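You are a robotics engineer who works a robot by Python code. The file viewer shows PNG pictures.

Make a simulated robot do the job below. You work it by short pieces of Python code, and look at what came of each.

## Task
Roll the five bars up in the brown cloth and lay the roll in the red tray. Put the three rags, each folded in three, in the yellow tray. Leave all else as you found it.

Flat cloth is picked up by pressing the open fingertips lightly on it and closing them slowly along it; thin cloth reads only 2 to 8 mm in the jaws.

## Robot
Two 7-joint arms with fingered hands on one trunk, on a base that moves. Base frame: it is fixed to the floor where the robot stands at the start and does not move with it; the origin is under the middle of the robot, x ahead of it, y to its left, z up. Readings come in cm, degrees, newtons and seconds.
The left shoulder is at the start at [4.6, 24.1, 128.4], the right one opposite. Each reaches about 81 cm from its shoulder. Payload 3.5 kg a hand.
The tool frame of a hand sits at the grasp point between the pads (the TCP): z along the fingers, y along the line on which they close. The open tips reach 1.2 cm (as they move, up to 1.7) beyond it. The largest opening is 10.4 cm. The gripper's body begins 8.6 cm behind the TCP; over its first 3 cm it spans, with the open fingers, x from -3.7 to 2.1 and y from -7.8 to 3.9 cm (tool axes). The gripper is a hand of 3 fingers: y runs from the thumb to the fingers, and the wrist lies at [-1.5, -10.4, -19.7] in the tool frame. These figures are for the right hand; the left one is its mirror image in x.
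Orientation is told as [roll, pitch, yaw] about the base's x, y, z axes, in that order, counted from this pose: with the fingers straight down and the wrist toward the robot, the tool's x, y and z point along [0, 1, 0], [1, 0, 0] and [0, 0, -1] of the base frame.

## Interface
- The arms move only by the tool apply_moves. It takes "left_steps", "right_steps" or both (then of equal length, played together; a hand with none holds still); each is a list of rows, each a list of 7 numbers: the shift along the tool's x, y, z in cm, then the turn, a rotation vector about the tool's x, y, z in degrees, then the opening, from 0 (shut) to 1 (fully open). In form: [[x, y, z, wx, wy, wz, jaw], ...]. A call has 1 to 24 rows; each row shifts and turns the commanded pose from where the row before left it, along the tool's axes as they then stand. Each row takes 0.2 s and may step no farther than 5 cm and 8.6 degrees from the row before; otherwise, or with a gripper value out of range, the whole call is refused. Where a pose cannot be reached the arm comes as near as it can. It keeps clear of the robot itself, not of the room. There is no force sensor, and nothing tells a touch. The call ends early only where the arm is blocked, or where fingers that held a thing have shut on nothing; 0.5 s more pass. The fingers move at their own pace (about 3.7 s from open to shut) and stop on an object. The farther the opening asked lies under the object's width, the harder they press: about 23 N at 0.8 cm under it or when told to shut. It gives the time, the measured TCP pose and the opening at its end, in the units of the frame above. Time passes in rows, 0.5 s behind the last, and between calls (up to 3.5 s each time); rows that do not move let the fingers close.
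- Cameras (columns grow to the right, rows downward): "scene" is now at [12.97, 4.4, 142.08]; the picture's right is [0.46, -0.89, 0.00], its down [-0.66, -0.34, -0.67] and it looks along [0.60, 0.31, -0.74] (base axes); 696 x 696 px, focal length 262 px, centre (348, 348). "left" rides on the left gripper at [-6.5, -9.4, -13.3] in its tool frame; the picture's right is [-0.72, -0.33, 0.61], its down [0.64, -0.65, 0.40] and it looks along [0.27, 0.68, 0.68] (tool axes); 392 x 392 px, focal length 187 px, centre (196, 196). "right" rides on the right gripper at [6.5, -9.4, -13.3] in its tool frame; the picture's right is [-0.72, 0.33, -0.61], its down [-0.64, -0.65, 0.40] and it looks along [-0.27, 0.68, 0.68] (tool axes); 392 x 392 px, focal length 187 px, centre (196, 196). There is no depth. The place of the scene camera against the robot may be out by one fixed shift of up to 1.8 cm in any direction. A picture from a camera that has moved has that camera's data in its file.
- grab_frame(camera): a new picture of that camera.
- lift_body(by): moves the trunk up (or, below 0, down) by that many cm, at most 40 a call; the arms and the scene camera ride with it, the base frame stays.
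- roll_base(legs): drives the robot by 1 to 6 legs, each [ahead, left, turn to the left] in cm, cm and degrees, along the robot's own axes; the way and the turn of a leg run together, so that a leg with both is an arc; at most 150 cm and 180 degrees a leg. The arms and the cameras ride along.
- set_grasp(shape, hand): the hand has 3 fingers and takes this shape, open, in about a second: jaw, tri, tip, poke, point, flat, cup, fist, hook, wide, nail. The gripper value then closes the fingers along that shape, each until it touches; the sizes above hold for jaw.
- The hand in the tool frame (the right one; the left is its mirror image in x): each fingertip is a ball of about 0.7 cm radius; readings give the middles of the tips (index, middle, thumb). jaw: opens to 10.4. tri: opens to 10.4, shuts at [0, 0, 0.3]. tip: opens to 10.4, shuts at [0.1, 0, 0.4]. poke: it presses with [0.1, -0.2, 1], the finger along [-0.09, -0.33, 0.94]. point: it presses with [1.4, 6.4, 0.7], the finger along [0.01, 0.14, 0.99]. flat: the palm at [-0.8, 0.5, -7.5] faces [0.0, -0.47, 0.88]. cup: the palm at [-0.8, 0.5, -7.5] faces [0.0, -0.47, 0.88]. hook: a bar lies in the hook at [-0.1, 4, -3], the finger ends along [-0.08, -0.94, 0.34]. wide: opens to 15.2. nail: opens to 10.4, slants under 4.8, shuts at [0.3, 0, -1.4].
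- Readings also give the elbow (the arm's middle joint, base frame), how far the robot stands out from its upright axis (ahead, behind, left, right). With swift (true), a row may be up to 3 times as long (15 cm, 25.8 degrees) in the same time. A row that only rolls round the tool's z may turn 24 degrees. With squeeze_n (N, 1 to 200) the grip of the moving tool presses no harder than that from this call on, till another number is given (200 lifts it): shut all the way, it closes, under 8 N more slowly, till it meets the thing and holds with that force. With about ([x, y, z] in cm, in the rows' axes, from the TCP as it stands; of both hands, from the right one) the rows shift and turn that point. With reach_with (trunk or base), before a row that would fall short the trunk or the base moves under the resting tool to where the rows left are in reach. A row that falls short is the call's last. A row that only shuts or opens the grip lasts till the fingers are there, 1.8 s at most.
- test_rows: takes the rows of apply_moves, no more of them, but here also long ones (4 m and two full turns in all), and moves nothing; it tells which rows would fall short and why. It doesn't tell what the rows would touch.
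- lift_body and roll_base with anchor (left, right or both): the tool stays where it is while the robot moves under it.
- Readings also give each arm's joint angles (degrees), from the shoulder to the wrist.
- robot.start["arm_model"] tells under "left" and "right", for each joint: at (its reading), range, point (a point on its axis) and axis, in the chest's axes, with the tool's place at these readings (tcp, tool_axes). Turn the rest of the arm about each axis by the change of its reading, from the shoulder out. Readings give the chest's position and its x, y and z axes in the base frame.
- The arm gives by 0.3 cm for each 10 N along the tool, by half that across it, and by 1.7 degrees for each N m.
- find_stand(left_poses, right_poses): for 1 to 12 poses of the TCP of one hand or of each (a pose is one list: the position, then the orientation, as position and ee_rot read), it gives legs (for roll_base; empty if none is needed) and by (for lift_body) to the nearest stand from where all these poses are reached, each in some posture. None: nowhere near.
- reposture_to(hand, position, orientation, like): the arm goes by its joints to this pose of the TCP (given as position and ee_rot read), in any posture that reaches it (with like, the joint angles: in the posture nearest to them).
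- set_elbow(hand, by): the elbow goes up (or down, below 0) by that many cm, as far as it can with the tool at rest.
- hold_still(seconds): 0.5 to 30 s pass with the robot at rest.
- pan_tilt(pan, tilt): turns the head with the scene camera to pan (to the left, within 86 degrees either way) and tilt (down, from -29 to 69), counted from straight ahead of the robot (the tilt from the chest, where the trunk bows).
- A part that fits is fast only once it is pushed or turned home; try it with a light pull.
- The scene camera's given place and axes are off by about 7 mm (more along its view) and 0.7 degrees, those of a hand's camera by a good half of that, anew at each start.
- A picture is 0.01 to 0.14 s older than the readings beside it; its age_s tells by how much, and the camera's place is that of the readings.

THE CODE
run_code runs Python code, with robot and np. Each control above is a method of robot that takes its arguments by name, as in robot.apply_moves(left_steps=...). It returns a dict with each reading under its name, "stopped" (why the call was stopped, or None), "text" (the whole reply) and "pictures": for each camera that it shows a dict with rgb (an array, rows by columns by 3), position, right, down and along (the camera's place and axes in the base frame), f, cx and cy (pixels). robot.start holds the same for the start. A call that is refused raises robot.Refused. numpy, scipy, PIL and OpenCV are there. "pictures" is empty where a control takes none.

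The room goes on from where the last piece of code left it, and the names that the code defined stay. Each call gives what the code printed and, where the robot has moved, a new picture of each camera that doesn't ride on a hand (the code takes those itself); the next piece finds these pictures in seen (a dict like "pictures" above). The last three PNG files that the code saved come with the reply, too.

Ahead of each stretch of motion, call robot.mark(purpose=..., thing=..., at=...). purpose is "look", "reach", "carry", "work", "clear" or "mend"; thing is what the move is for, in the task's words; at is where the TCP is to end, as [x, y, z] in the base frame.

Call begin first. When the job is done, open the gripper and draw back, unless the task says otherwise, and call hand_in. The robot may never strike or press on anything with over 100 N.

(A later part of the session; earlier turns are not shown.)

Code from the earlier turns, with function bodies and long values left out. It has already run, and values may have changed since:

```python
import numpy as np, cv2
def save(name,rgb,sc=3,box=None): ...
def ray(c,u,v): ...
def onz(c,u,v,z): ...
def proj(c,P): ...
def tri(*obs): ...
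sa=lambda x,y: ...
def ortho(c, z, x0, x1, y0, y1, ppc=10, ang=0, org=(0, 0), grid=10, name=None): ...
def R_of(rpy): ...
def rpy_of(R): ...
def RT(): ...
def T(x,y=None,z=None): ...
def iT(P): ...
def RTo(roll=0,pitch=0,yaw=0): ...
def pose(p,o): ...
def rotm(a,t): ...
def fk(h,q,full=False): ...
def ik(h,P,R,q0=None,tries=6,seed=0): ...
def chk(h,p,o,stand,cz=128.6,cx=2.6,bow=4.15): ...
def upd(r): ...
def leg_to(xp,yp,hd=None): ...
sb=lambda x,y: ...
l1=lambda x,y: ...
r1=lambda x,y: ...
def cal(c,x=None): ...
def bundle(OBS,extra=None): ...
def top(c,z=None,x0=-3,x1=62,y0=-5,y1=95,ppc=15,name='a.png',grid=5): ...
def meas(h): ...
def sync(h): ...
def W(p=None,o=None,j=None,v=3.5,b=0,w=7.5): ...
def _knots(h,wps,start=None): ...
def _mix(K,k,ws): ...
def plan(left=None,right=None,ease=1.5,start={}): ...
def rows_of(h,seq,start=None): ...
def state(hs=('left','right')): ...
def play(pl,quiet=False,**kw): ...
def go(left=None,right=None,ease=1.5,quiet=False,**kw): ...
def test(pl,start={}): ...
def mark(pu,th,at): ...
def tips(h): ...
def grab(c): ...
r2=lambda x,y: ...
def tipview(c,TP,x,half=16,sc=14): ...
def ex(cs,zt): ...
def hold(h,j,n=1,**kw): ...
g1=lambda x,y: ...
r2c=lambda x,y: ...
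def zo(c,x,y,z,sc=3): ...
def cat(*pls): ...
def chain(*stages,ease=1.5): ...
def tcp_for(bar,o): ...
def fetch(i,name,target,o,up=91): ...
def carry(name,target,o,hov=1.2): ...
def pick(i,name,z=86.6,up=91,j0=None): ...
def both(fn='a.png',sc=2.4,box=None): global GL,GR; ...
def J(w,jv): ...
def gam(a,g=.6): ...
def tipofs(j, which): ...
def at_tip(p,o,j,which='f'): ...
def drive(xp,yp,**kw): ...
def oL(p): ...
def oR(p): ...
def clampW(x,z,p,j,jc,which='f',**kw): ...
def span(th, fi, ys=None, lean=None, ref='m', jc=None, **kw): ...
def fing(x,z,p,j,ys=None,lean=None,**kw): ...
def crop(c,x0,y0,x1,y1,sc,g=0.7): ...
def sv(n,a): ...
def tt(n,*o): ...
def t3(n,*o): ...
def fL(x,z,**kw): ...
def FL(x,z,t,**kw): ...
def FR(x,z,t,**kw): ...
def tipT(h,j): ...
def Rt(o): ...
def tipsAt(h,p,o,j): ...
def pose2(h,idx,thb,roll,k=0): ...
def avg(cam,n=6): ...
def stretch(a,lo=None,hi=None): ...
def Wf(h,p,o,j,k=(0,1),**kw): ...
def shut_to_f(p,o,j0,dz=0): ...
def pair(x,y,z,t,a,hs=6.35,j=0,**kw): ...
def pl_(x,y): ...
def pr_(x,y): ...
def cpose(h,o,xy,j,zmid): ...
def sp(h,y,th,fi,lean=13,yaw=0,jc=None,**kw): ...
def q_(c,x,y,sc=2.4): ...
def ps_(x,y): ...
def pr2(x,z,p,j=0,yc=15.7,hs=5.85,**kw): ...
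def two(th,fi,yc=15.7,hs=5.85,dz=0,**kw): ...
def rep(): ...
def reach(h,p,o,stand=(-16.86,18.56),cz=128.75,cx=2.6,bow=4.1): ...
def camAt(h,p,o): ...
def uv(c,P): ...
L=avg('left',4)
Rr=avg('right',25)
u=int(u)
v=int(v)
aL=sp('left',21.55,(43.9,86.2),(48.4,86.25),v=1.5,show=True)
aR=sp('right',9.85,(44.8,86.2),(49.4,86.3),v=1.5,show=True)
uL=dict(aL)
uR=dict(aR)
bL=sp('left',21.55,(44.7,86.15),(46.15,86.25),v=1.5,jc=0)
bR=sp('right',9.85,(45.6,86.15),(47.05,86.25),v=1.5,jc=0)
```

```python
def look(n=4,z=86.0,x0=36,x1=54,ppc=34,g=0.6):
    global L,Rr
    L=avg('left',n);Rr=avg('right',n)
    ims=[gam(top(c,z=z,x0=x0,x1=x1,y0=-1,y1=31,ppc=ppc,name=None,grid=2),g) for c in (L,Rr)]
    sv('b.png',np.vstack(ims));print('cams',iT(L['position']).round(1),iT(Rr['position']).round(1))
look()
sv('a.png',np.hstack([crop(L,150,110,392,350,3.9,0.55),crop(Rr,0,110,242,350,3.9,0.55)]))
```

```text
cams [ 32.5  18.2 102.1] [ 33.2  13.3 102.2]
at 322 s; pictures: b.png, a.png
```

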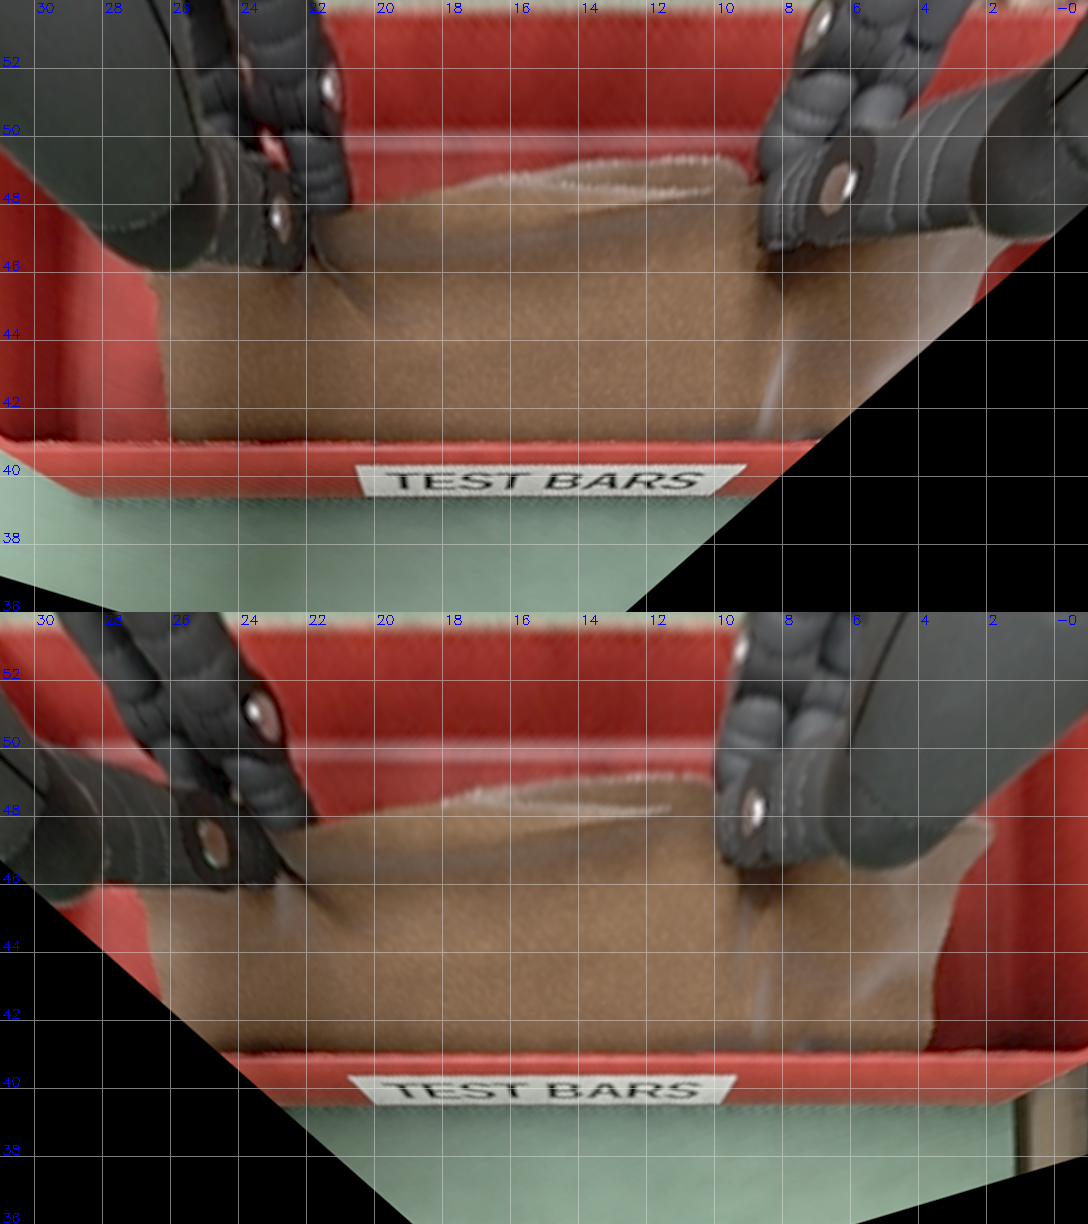

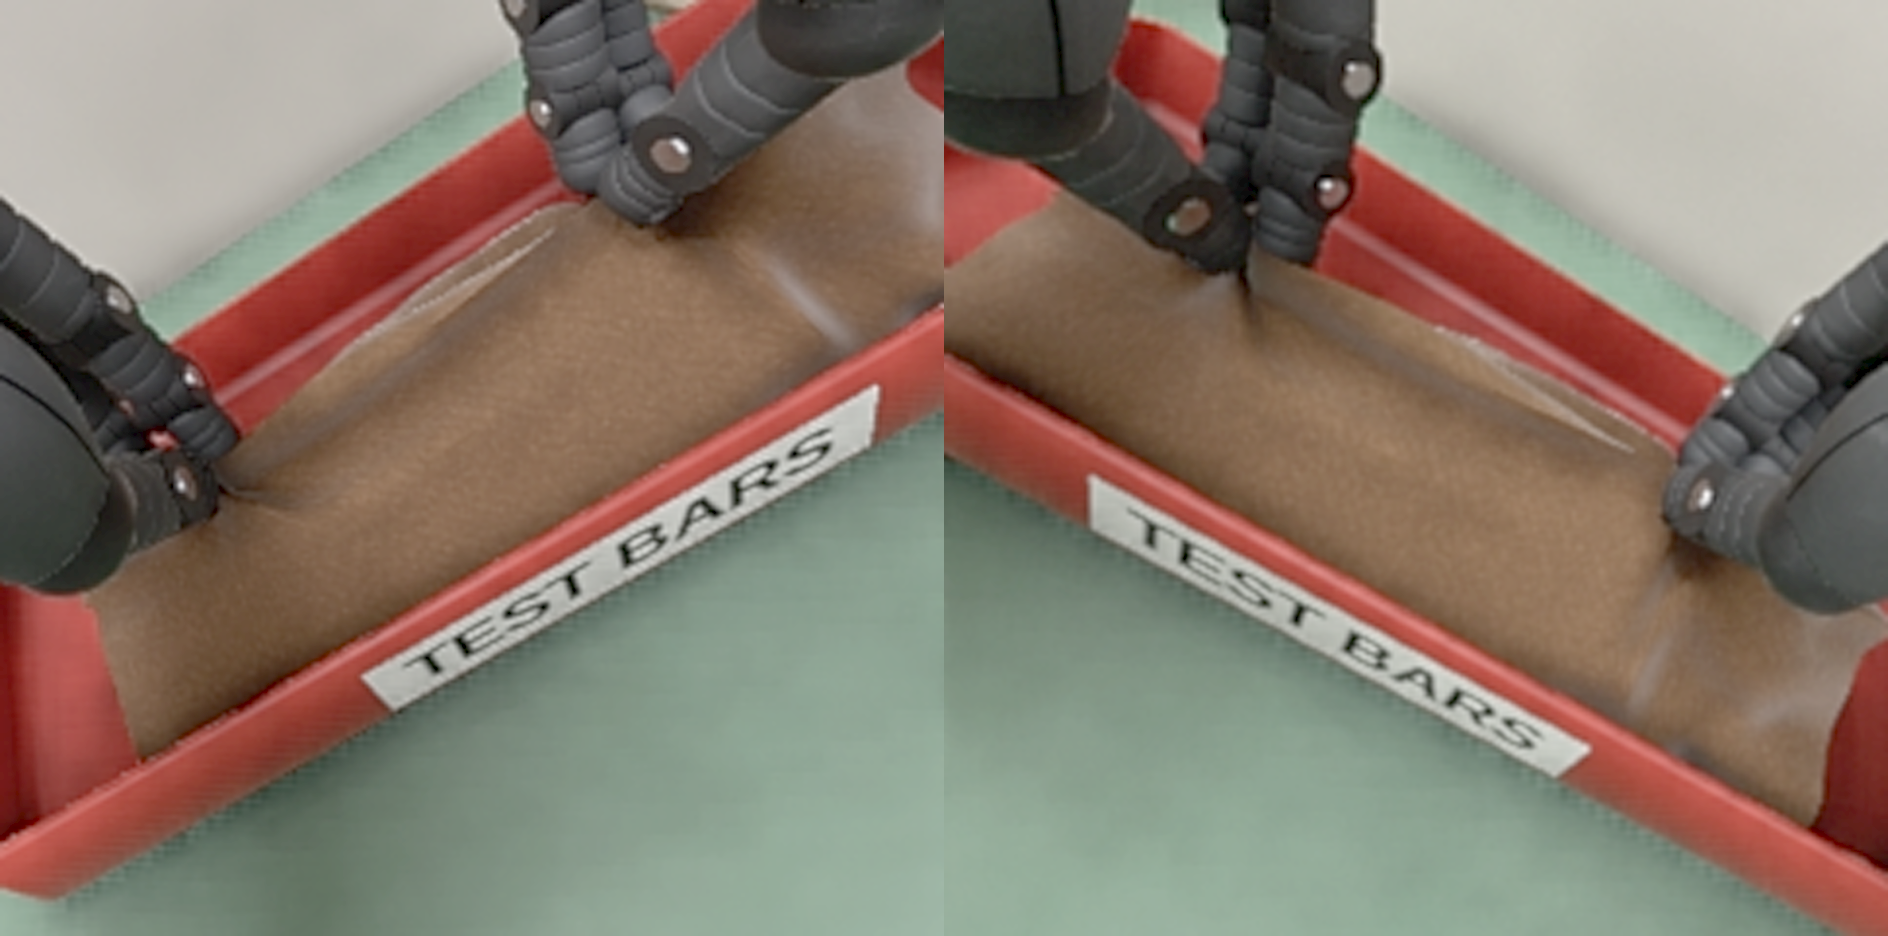

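```python
go([W([44.8,21.55,90.4],[-13,-10,0],0,v=1.0)],[W([45.3,9.85,90.4],[13,-10,0],0,v=1.0)]);rep()
look()
S=avg('scene',6);sv('a.png',crop(S,300,295,430,365,11,0.6))
```

```text
rows 3 clock 322.9 wall 7
  left [44.81 21.49 90.39] [-13.  -10.   -0.2] grip 0.0 dP [ 0.01 -0.06 -0.01] dR 0.2 q [ 57  13 -71  69  16 -49  70] elb [ 12.  48. 111.]
  right [45.28  9.82 90.43] [ 13.3 -10.   -0.2] grip 0.31 dP [-0.02 -0.03  0.03] dR 0.3 q [ 67  26 -89  75  25 -41  81] elb [ 13. -15. 116.]
left tips [[45.23, 20.76, 90.29], [45.65, 22.62, 89.71], [44.59, 21.95, 90.24]] defl [[-0.07, -0.3, -0.05], [0.19, 0.01, 0.16], [0.47, 0.51, -0.34]]
right tips [[46.35, 10.11, 90.29], [45.77, 8.8, 90.13], [45.01, 9.92, 90.31]] defl [[-0.39, 0.33, 0.0], [0.02, -0.27, -0.24], [0.08, 0.46, -0.25]]
cams [ 32.9  18.2 102.9] [ 33.5  13.2 103.1]
at 323 s; pictures: scene, b.png, a.png
```

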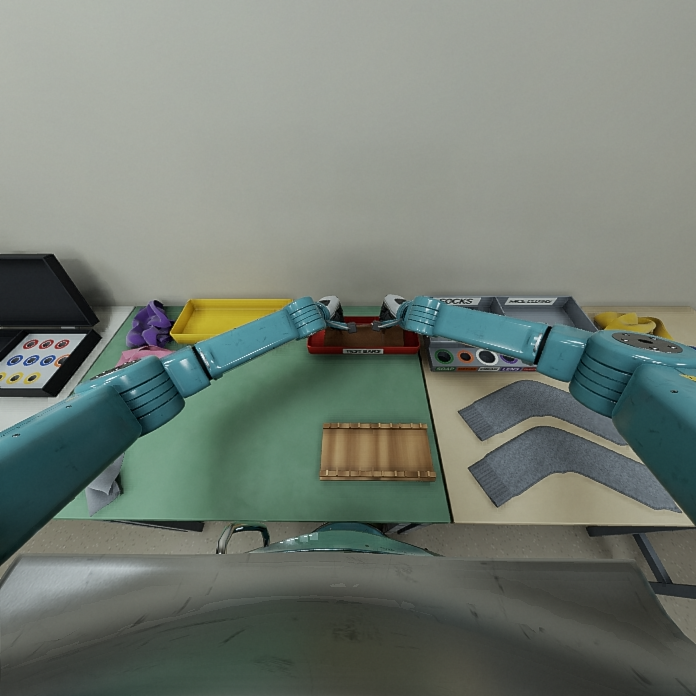

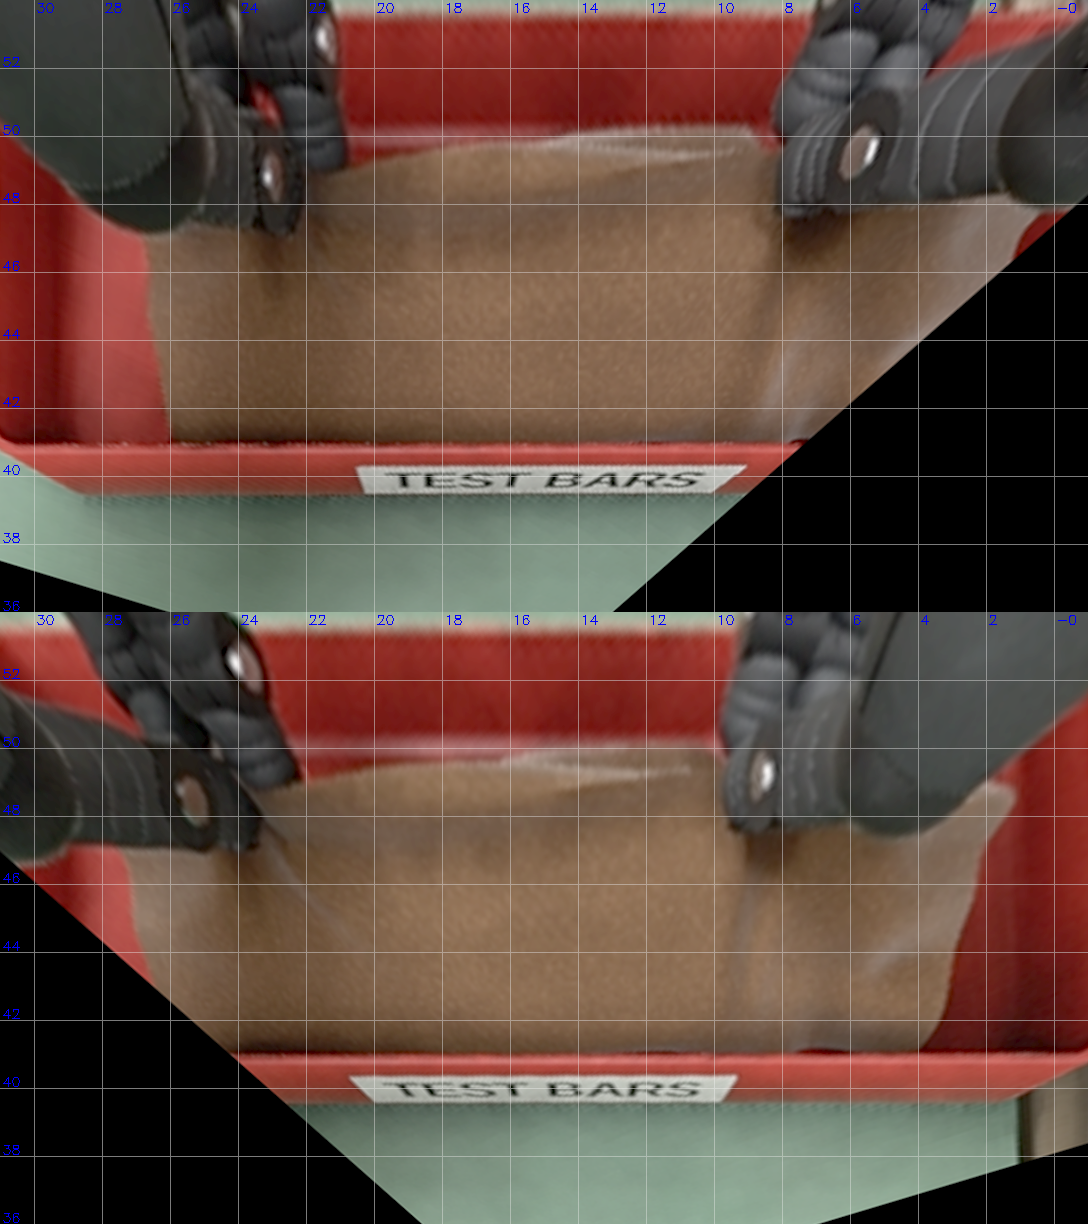

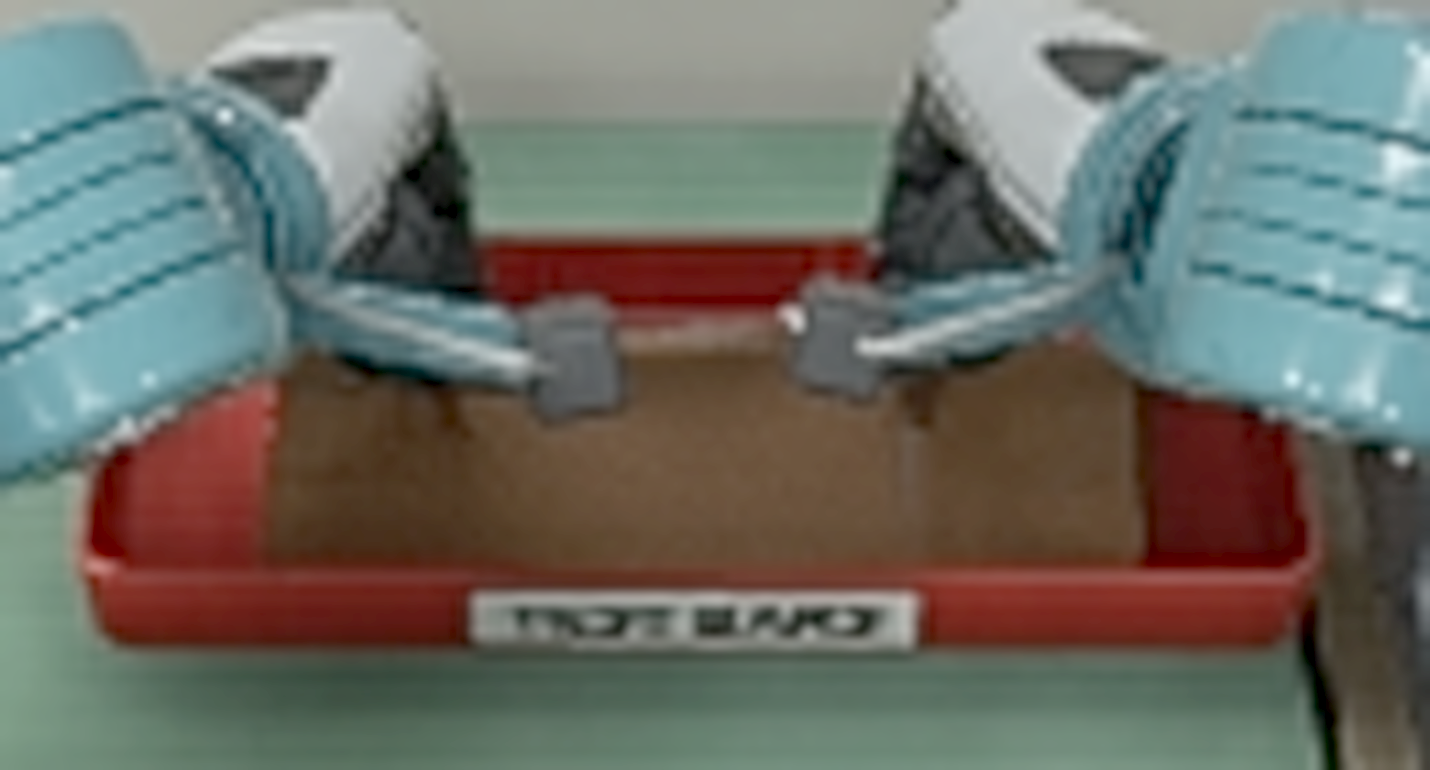

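```python
mark('mend','outer end of the brown cloth',[37.5,15.7,88.6])
go([W([41.5,21.55,91.0],[-13,-4,0],0,v=1.6,b=1.5),W([37.5,21.55,88.6],[-13,5,0],0,v=1.6)],[W([41.7,9.85,91.0],[13,-4,0],0,v=1.6,b=1.5),W([37.7,9.85,88.6],[13,5,0],0,v=1.6)]);rep()
look();both('a.png')
```

```text
rows 7 clock 324.8 wall 16
  left [37.53 21.51 88.56] [-13.1   5.   -0. ] grip 0.0 dP [ 0.03 -0.04 -0.04] dR 0.1 q [ 56  16 -72  79  30 -62  68] elb [ 12.  49. 111.]
  right [37.78  9.8  88.67] [13.1  5.  -0.1] grip 0.31 dP [ 0.08 -0.05  0.07] dR 0.1 q [ 69  30 -92  85  41 -50  76] elb [ 13. -17. 117.]
left tips [[37.83, 20.63, 88.41], [38.21, 22.57, 87.81], [37.32, 21.86, 88.5]] defl [[-0.23, -0.39, -0.06], [0.09, 0.04, 0.05], [0.36, 0.54, -0.34]]
right tips [[38.78, 10.09, 88.26], [38.18, 8.78, 88.25], [37.49, 9.9, 88.63]] defl [[-0.39, 0.33, 0.0], [0.02, -0.27, -0.24], [0.08, 0.46, -0.25]]
cams [ 29.4  18.2 103.7] [ 29.7  13.2 103.9]
at 325 s; pictures: scene, b.png, a.png
```

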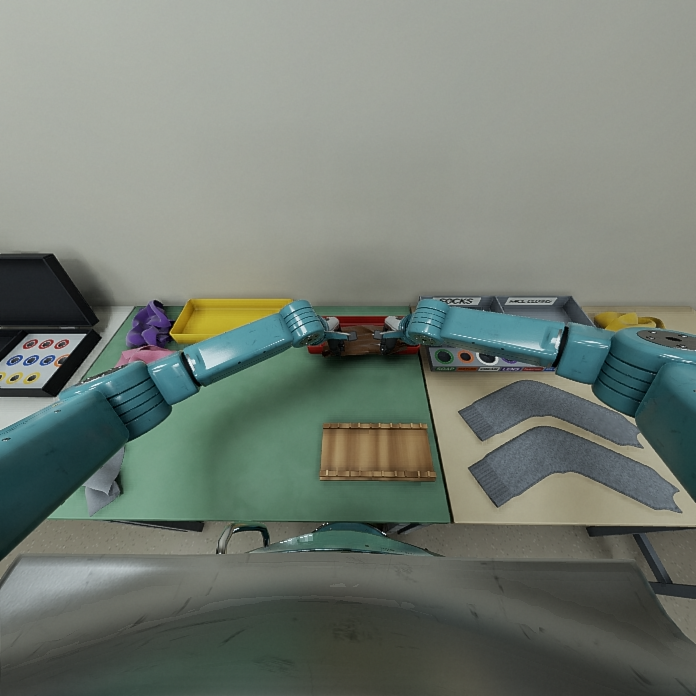

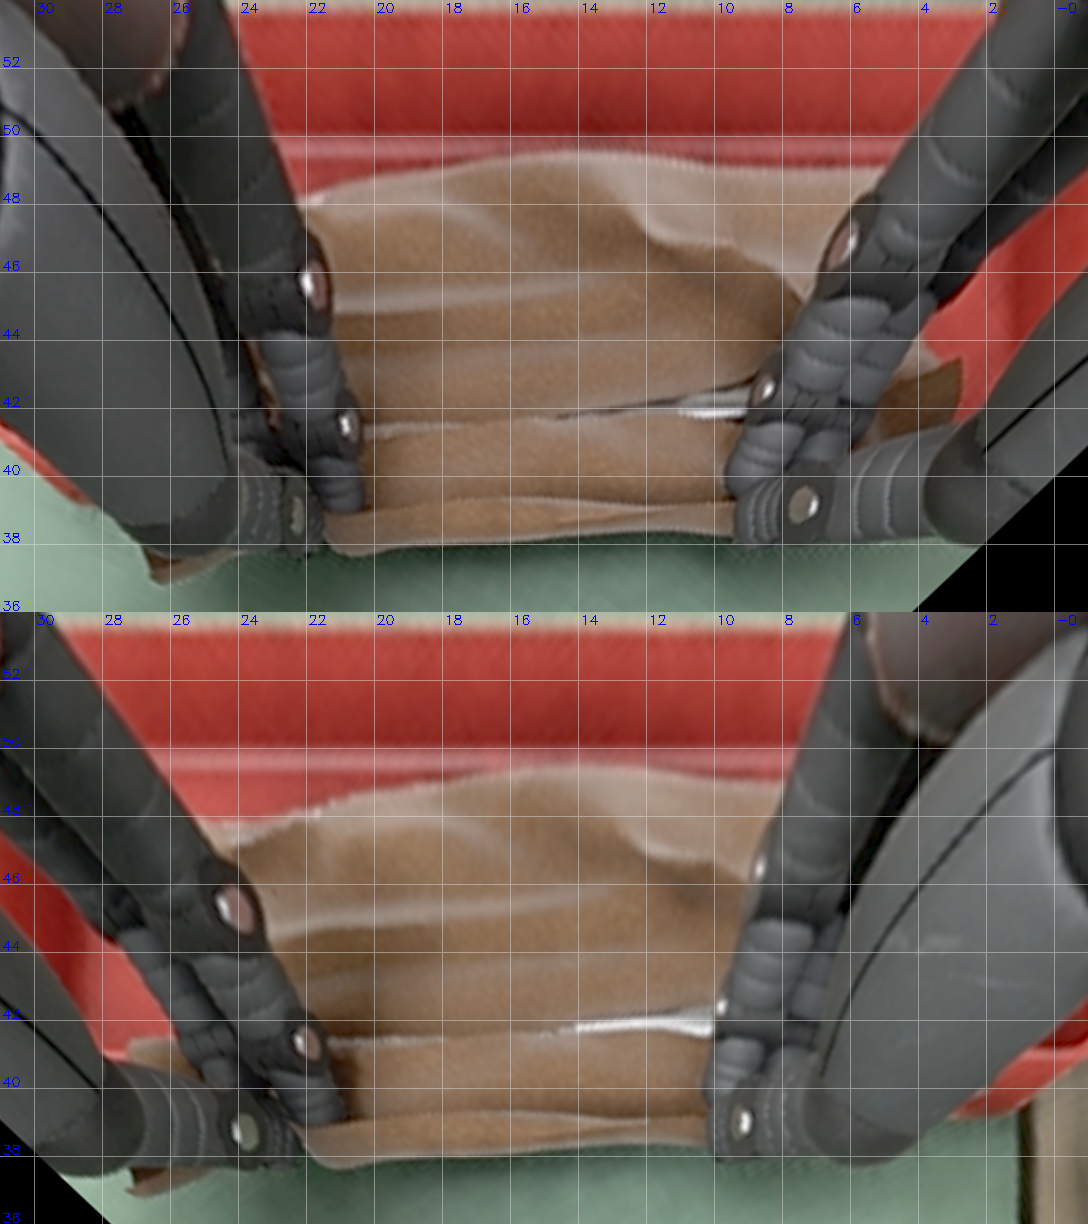

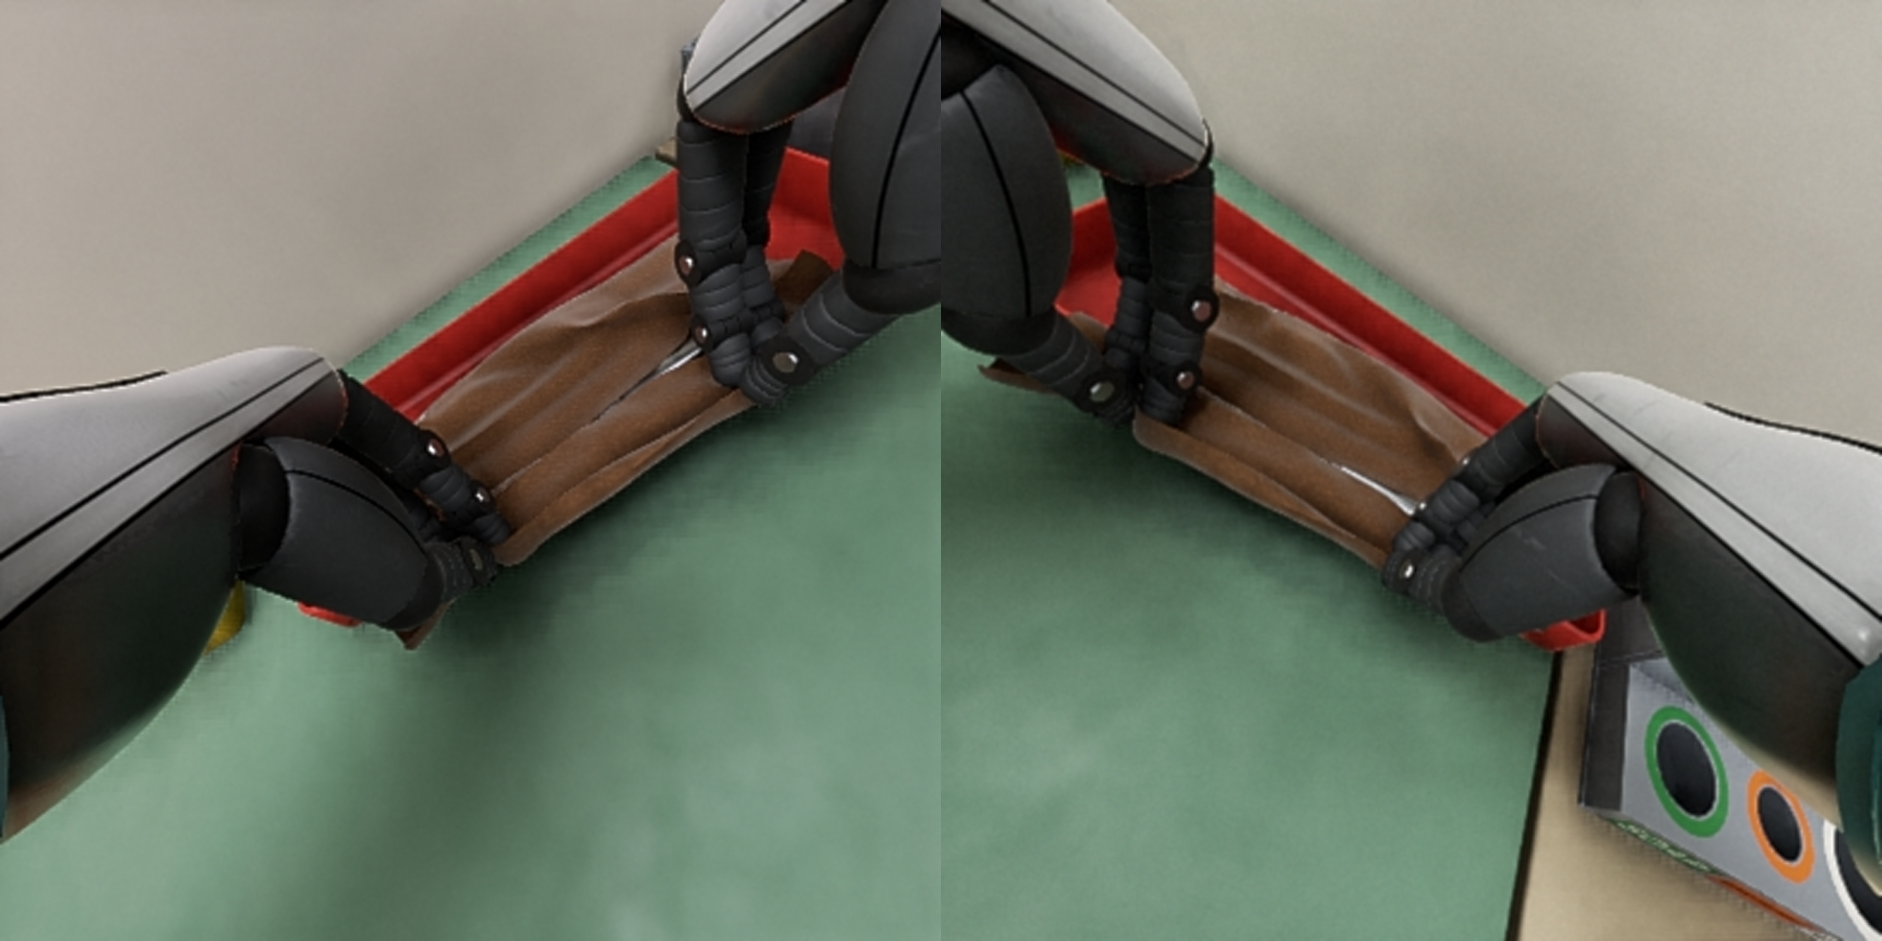

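```python
mark('mend','far flap of the brown cloth',[45.2,14.6,90])
pl=chain(dict(left=[W([37.5,21.6,88.6],[-20,5,0],0,v=2),W([37.5,21.7,88.6],[-28,3,0],0,v=2),W([37.5,21.8,88.6],[-36,2,0],0,v=2)],
              right=[J(W([37.4,9.85,89.0],[13,5,0],2.0,v=2),0.55),W([38.5,10.3,92],[13,3,0],3.0,v=2.2,b=1.5),W([45.3,14.6,90.3],[11,-3,0],3.0,v=2.5)]))
test(pl);play(pl)
look();both('a.png')
```

```text
10 rows: every row is in reach
left fingertips at the last pose, as now bent (base frame): [[85.8, 32.2, 88.8], [85.7, 33.8, 87.5], [85.0, 33.1, 88.4]]
right fingertips at the last pose, as now bent (base frame): [[95.7, 28.8, 90.0], [95.5, 27.4, 89.9], [94.5, 28.3, 90.2]]
rows 10 clock 327.4 wall 14
  left [37.58 21.79 88.73] [-36.1   1.7  -0.1] grip 0.0 dP [ 0.08 -0.01  0.13] dR 0.3 q [ 46  25 -64  82  36 -38  67] elb [  8.  54. 108.]
  right [45.27 14.54 90.34] [11.1 -3.1 -0. ] grip 2.89 dP [-0.03 -0.06  0.04] dR 0.1 q [ 71  16 -91  65  38 -46  74] elb [ 15. -10. 117.]
cams [ 28.5  24.4 103.5] [ 35.1  18.5 104.2]
at 327 s; pictures: scene, b.png, a.png
```

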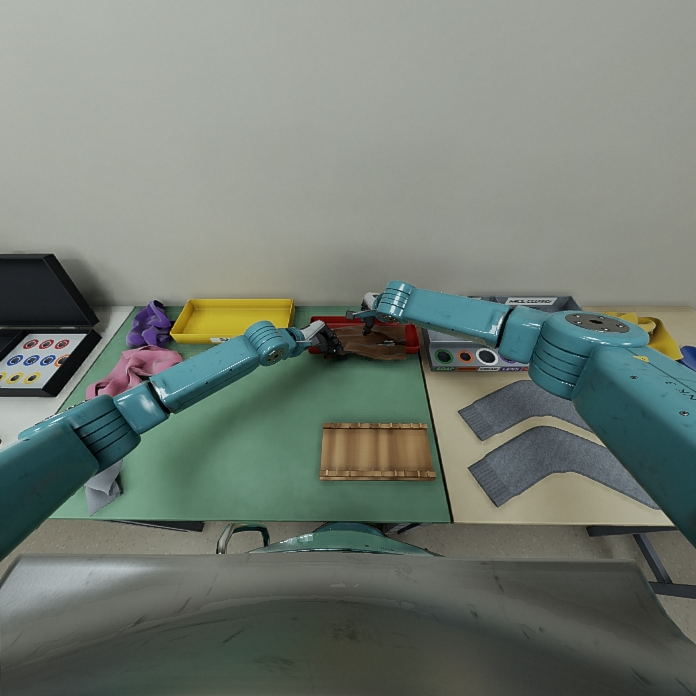

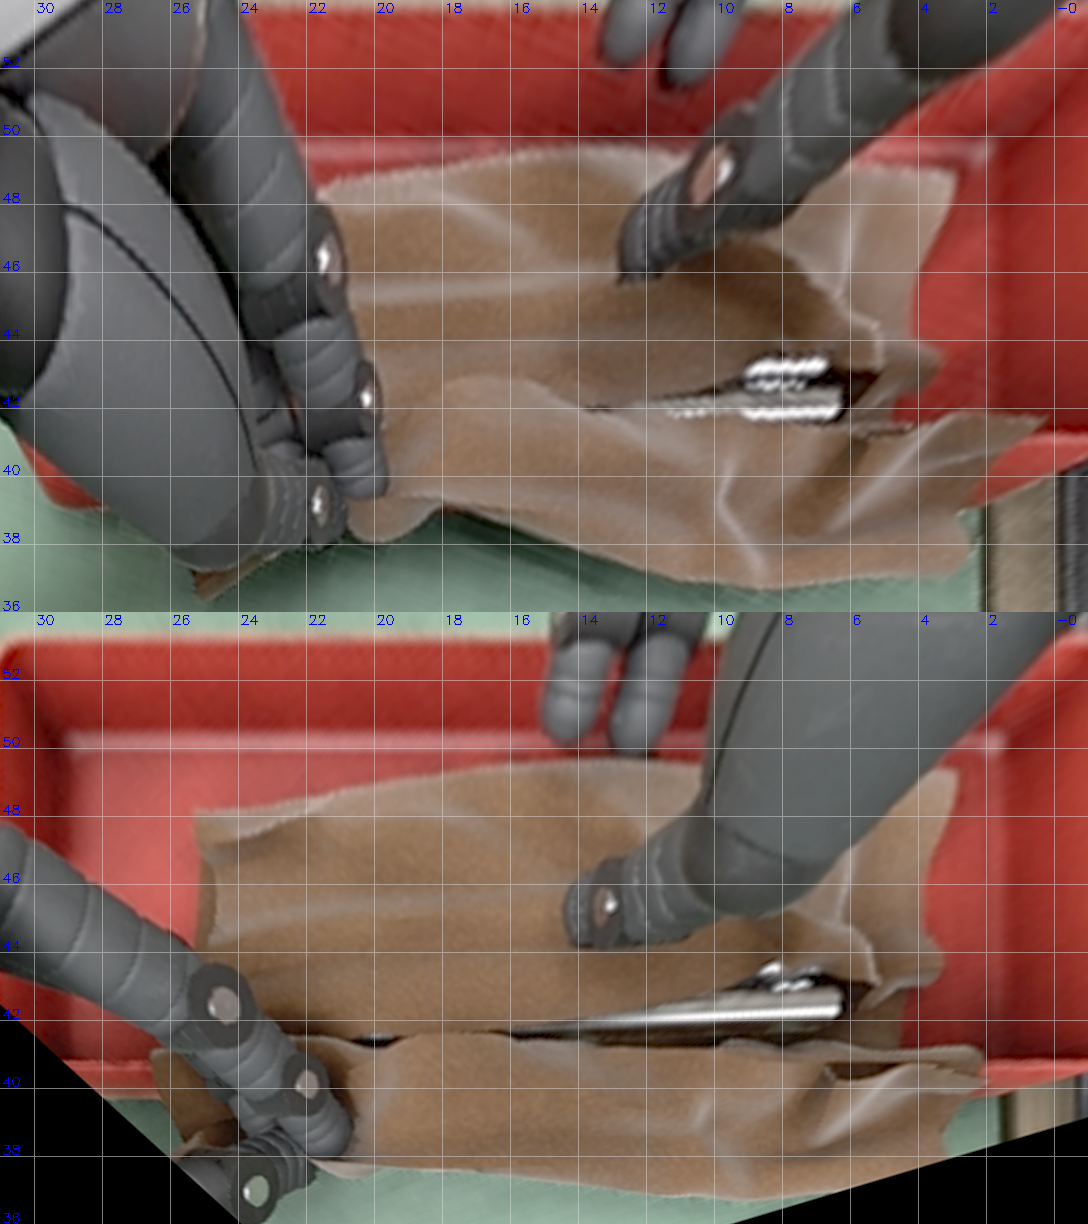

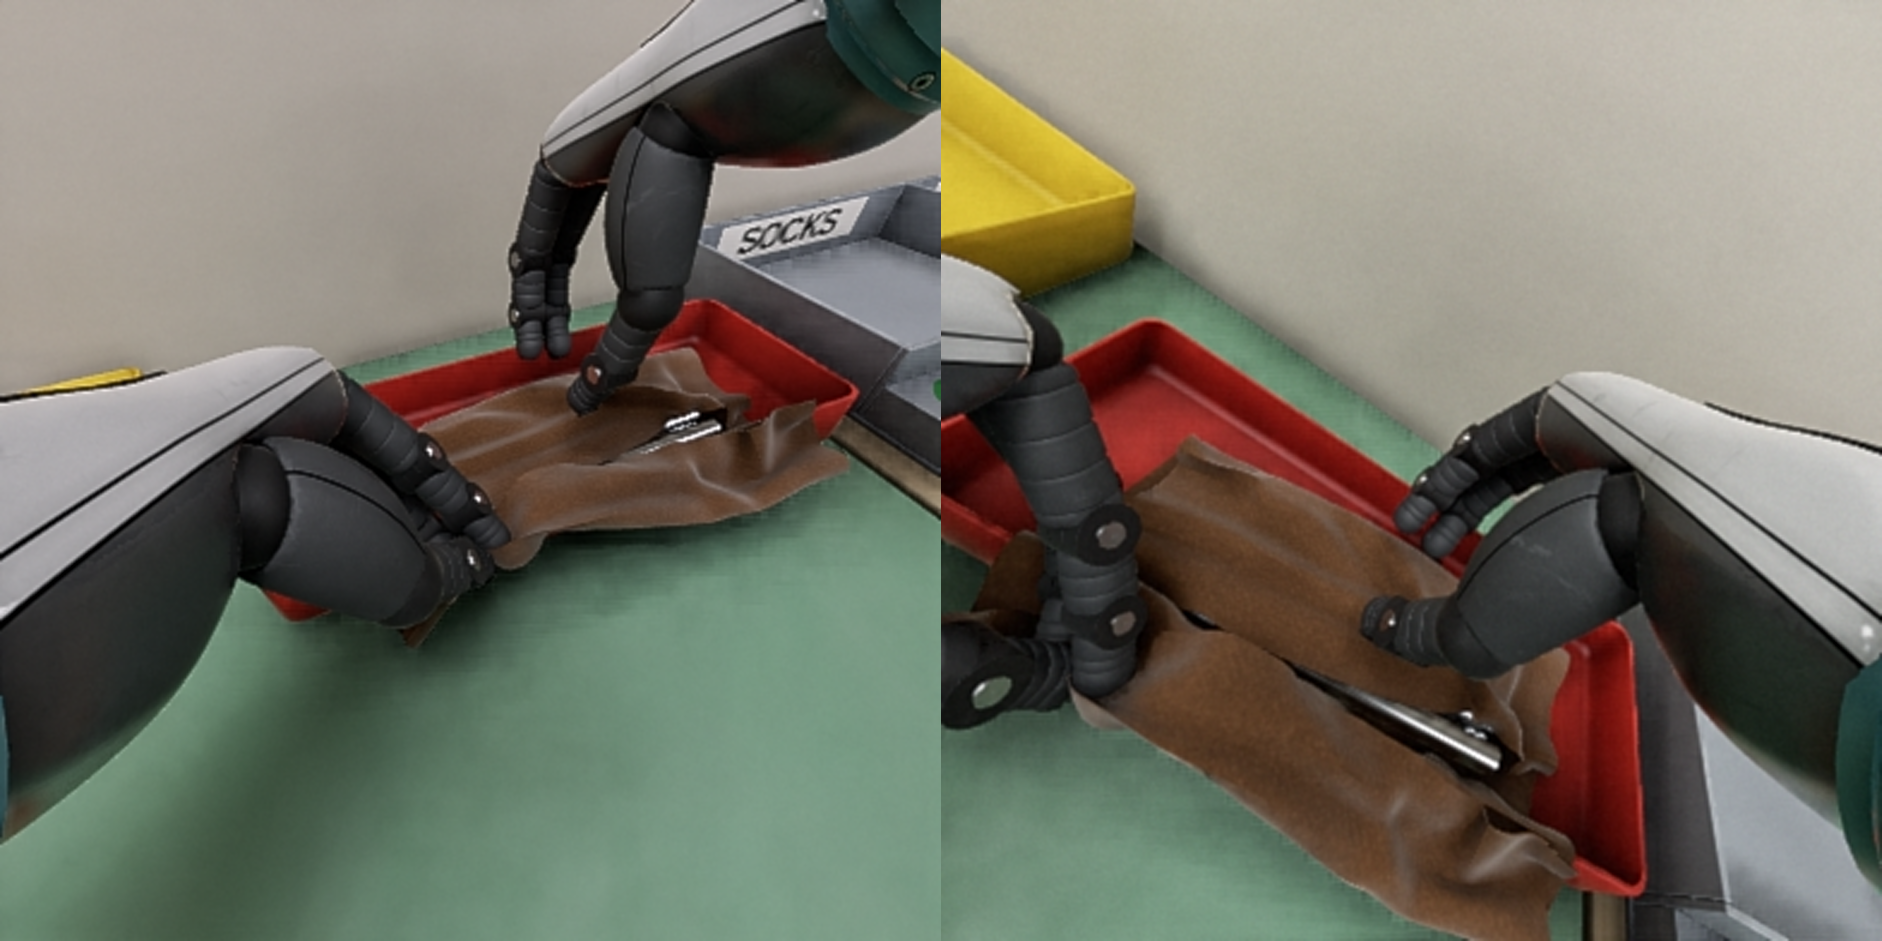

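```python
a=sp('right',14.7,(42.7,86.1),(47.0,86.15),lean=10,v=1.5,show=True)
go(None,[a]);rep()
```

```text
right [44.85 86.58 -3.74  2.84]
rows 5 clock 328.9 wall 9
  right [44.89 14.74 86.86] [10.4 -3.8  0.1] grip 2.96 dP [0.05 0.04 0.28] dR 0.4 q [ 67  14 -91  60  33 -42  75] elb [ 15.  -9. 115.]
left tips [[38.0, 21.05, 88.83], [38.26, 22.66, 87.64], [37.31, 22.02, 88.56]] defl [[-0.06, -0.27, -0.02], [0.24, 0.02, -0.02], [0.29, 0.49, -0.32]]
right tips [[46.98, 15.36, 86.73], [47.21, 13.78, 86.38], [42.78, 14.83, 86.45]] defl [[-0.04, -0.05, -0.01], [0.04, 0.16, 0.07], [0.05, 0.03, -0.06]]
at 329 s; pictures: scene
```

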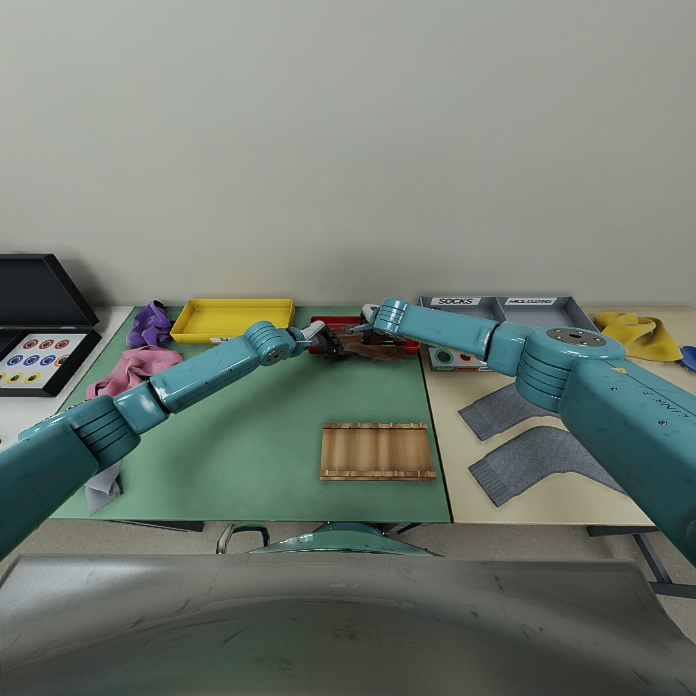

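```python
b=sp('right',14.7,(44.3,86.15),(45.75,86.2),lean=10,v=1.5,jc=0,show=True)
play(chain(dict(right=[J(b,0.3)],ease=0.5),dict(n=1,right=0)));rep()
go(None,[W([46.5,14.7,91.0],[10,-8,0],0,v=1.3)]);rep()
look();both('a.png')
```

```text
right [ 4.496e+01  8.662e+01 -1.111e+01 -2.000e-02]
rows 11 clock 333.2 wall 28
  right [44.92 14.69 86.89] [ 10.3 -11.3   0.1] grip 1.09 dP [-0.04 -0.01  0.27] dR 0.4 q [ 65  16 -92  66  17 -42  87] elb [ 14. -10. 114.]
left tips [[37.98, 21.09, 88.85], [38.22, 22.67, 87.61], [37.27, 22.03, 88.53]] defl [[-0.07, -0.25, -0.08], [0.24, 0.02, -0.02], [0.29, 0.49, -0.32]]
right tips [[45.76, 15.3, 86.86], [46.28, 13.63, 86.64], [44.43, 14.79, 86.8]] defl [[-0.03, 0.12, -0.08], [-0.03, 0.58, -0.07], [0.1, 0.25, -0.33]]
STOPPED stopped in row 6 (right hand): the held thing left the tool; the commanded pose is now the measured one
clock: 334.7
left_position: [85.25, 32.88, 88.66]
left_ee_rot: [-36.1, 1.8, 17.1]
left_grip_width: 0.0
left_shape: jaw
left_fingertips: [[-0.67, 0.45, 0.3], [1.34, 0.72, 0.36], [0.29, -0.26, 0.02]]
left_joint angles: [46.0, 24.8, -64.0, 81.7, 36.3, -37.7, 67.3]
left_elbow: [47.3, 54.7, 108.3]
right_position: [95.8, 28.66, 90.83]
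right_ee_rot: [10.3, -8.4, 17.4]
right_grip_width: 0.0
right_shape: jaw
right_fingertips: [[0.53, 0.37, 0.27], [-1.07, 0.39, 0.25], [-0.1, -0.33, 0.16]]
right_joint angles: [70.0, 15.9, -90.2, 66.2, 28.5, -45.1, 78.4]
right_elbow: [73.2, -4.2, 116.5]
right joints allow
  right [46.35 14.64 90.83] [10.3 -8.4  0.1] grip 0.0 dP [-0.15 -0.06 -0.17] dR 0.5 q [ 70  16 -90  66  28 -45  78] elb [ 15. -10. 116.]
Traceback (most recent call last):
  File "code146", line 3, in <module>
    go(None,[W([46.5,14.7,91.0],[10,-8,0],0,v=1.3)]);rep()
    ~~^^^^^^^^^^^^^^^^^^^^^^^^^^^^^^^^^^^^^^^^^^^^^^
  File "code11", line 65, in go
    def go(left=None,right=None,ease=1.5,quiet=False,**kw): return play(plan(left,right,ease),quiet,**kw)
                                                                   ~~~~^^^^^^^^^^^^^^^^^^^^^^^^^^^^^^^^^^
  File "code11", line 62, in play
    raise RuntimeError('stopped')
RuntimeError: stopped
at 335 s; pictures: scene
```

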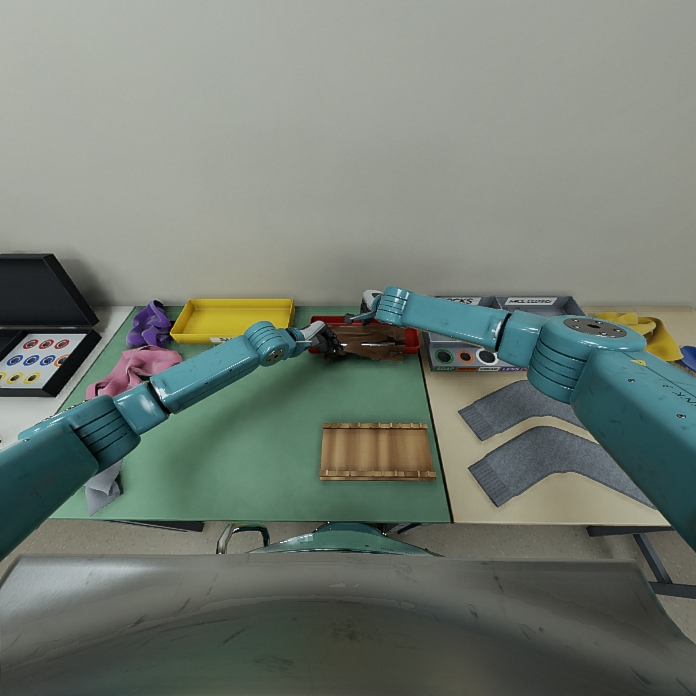

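```python
look();both('a.png')
```

```text
cams [ 28.5  24.5 103.5] [ 35.   18.7 103.6]
at 335 s; pictures: b.png, a.png
```

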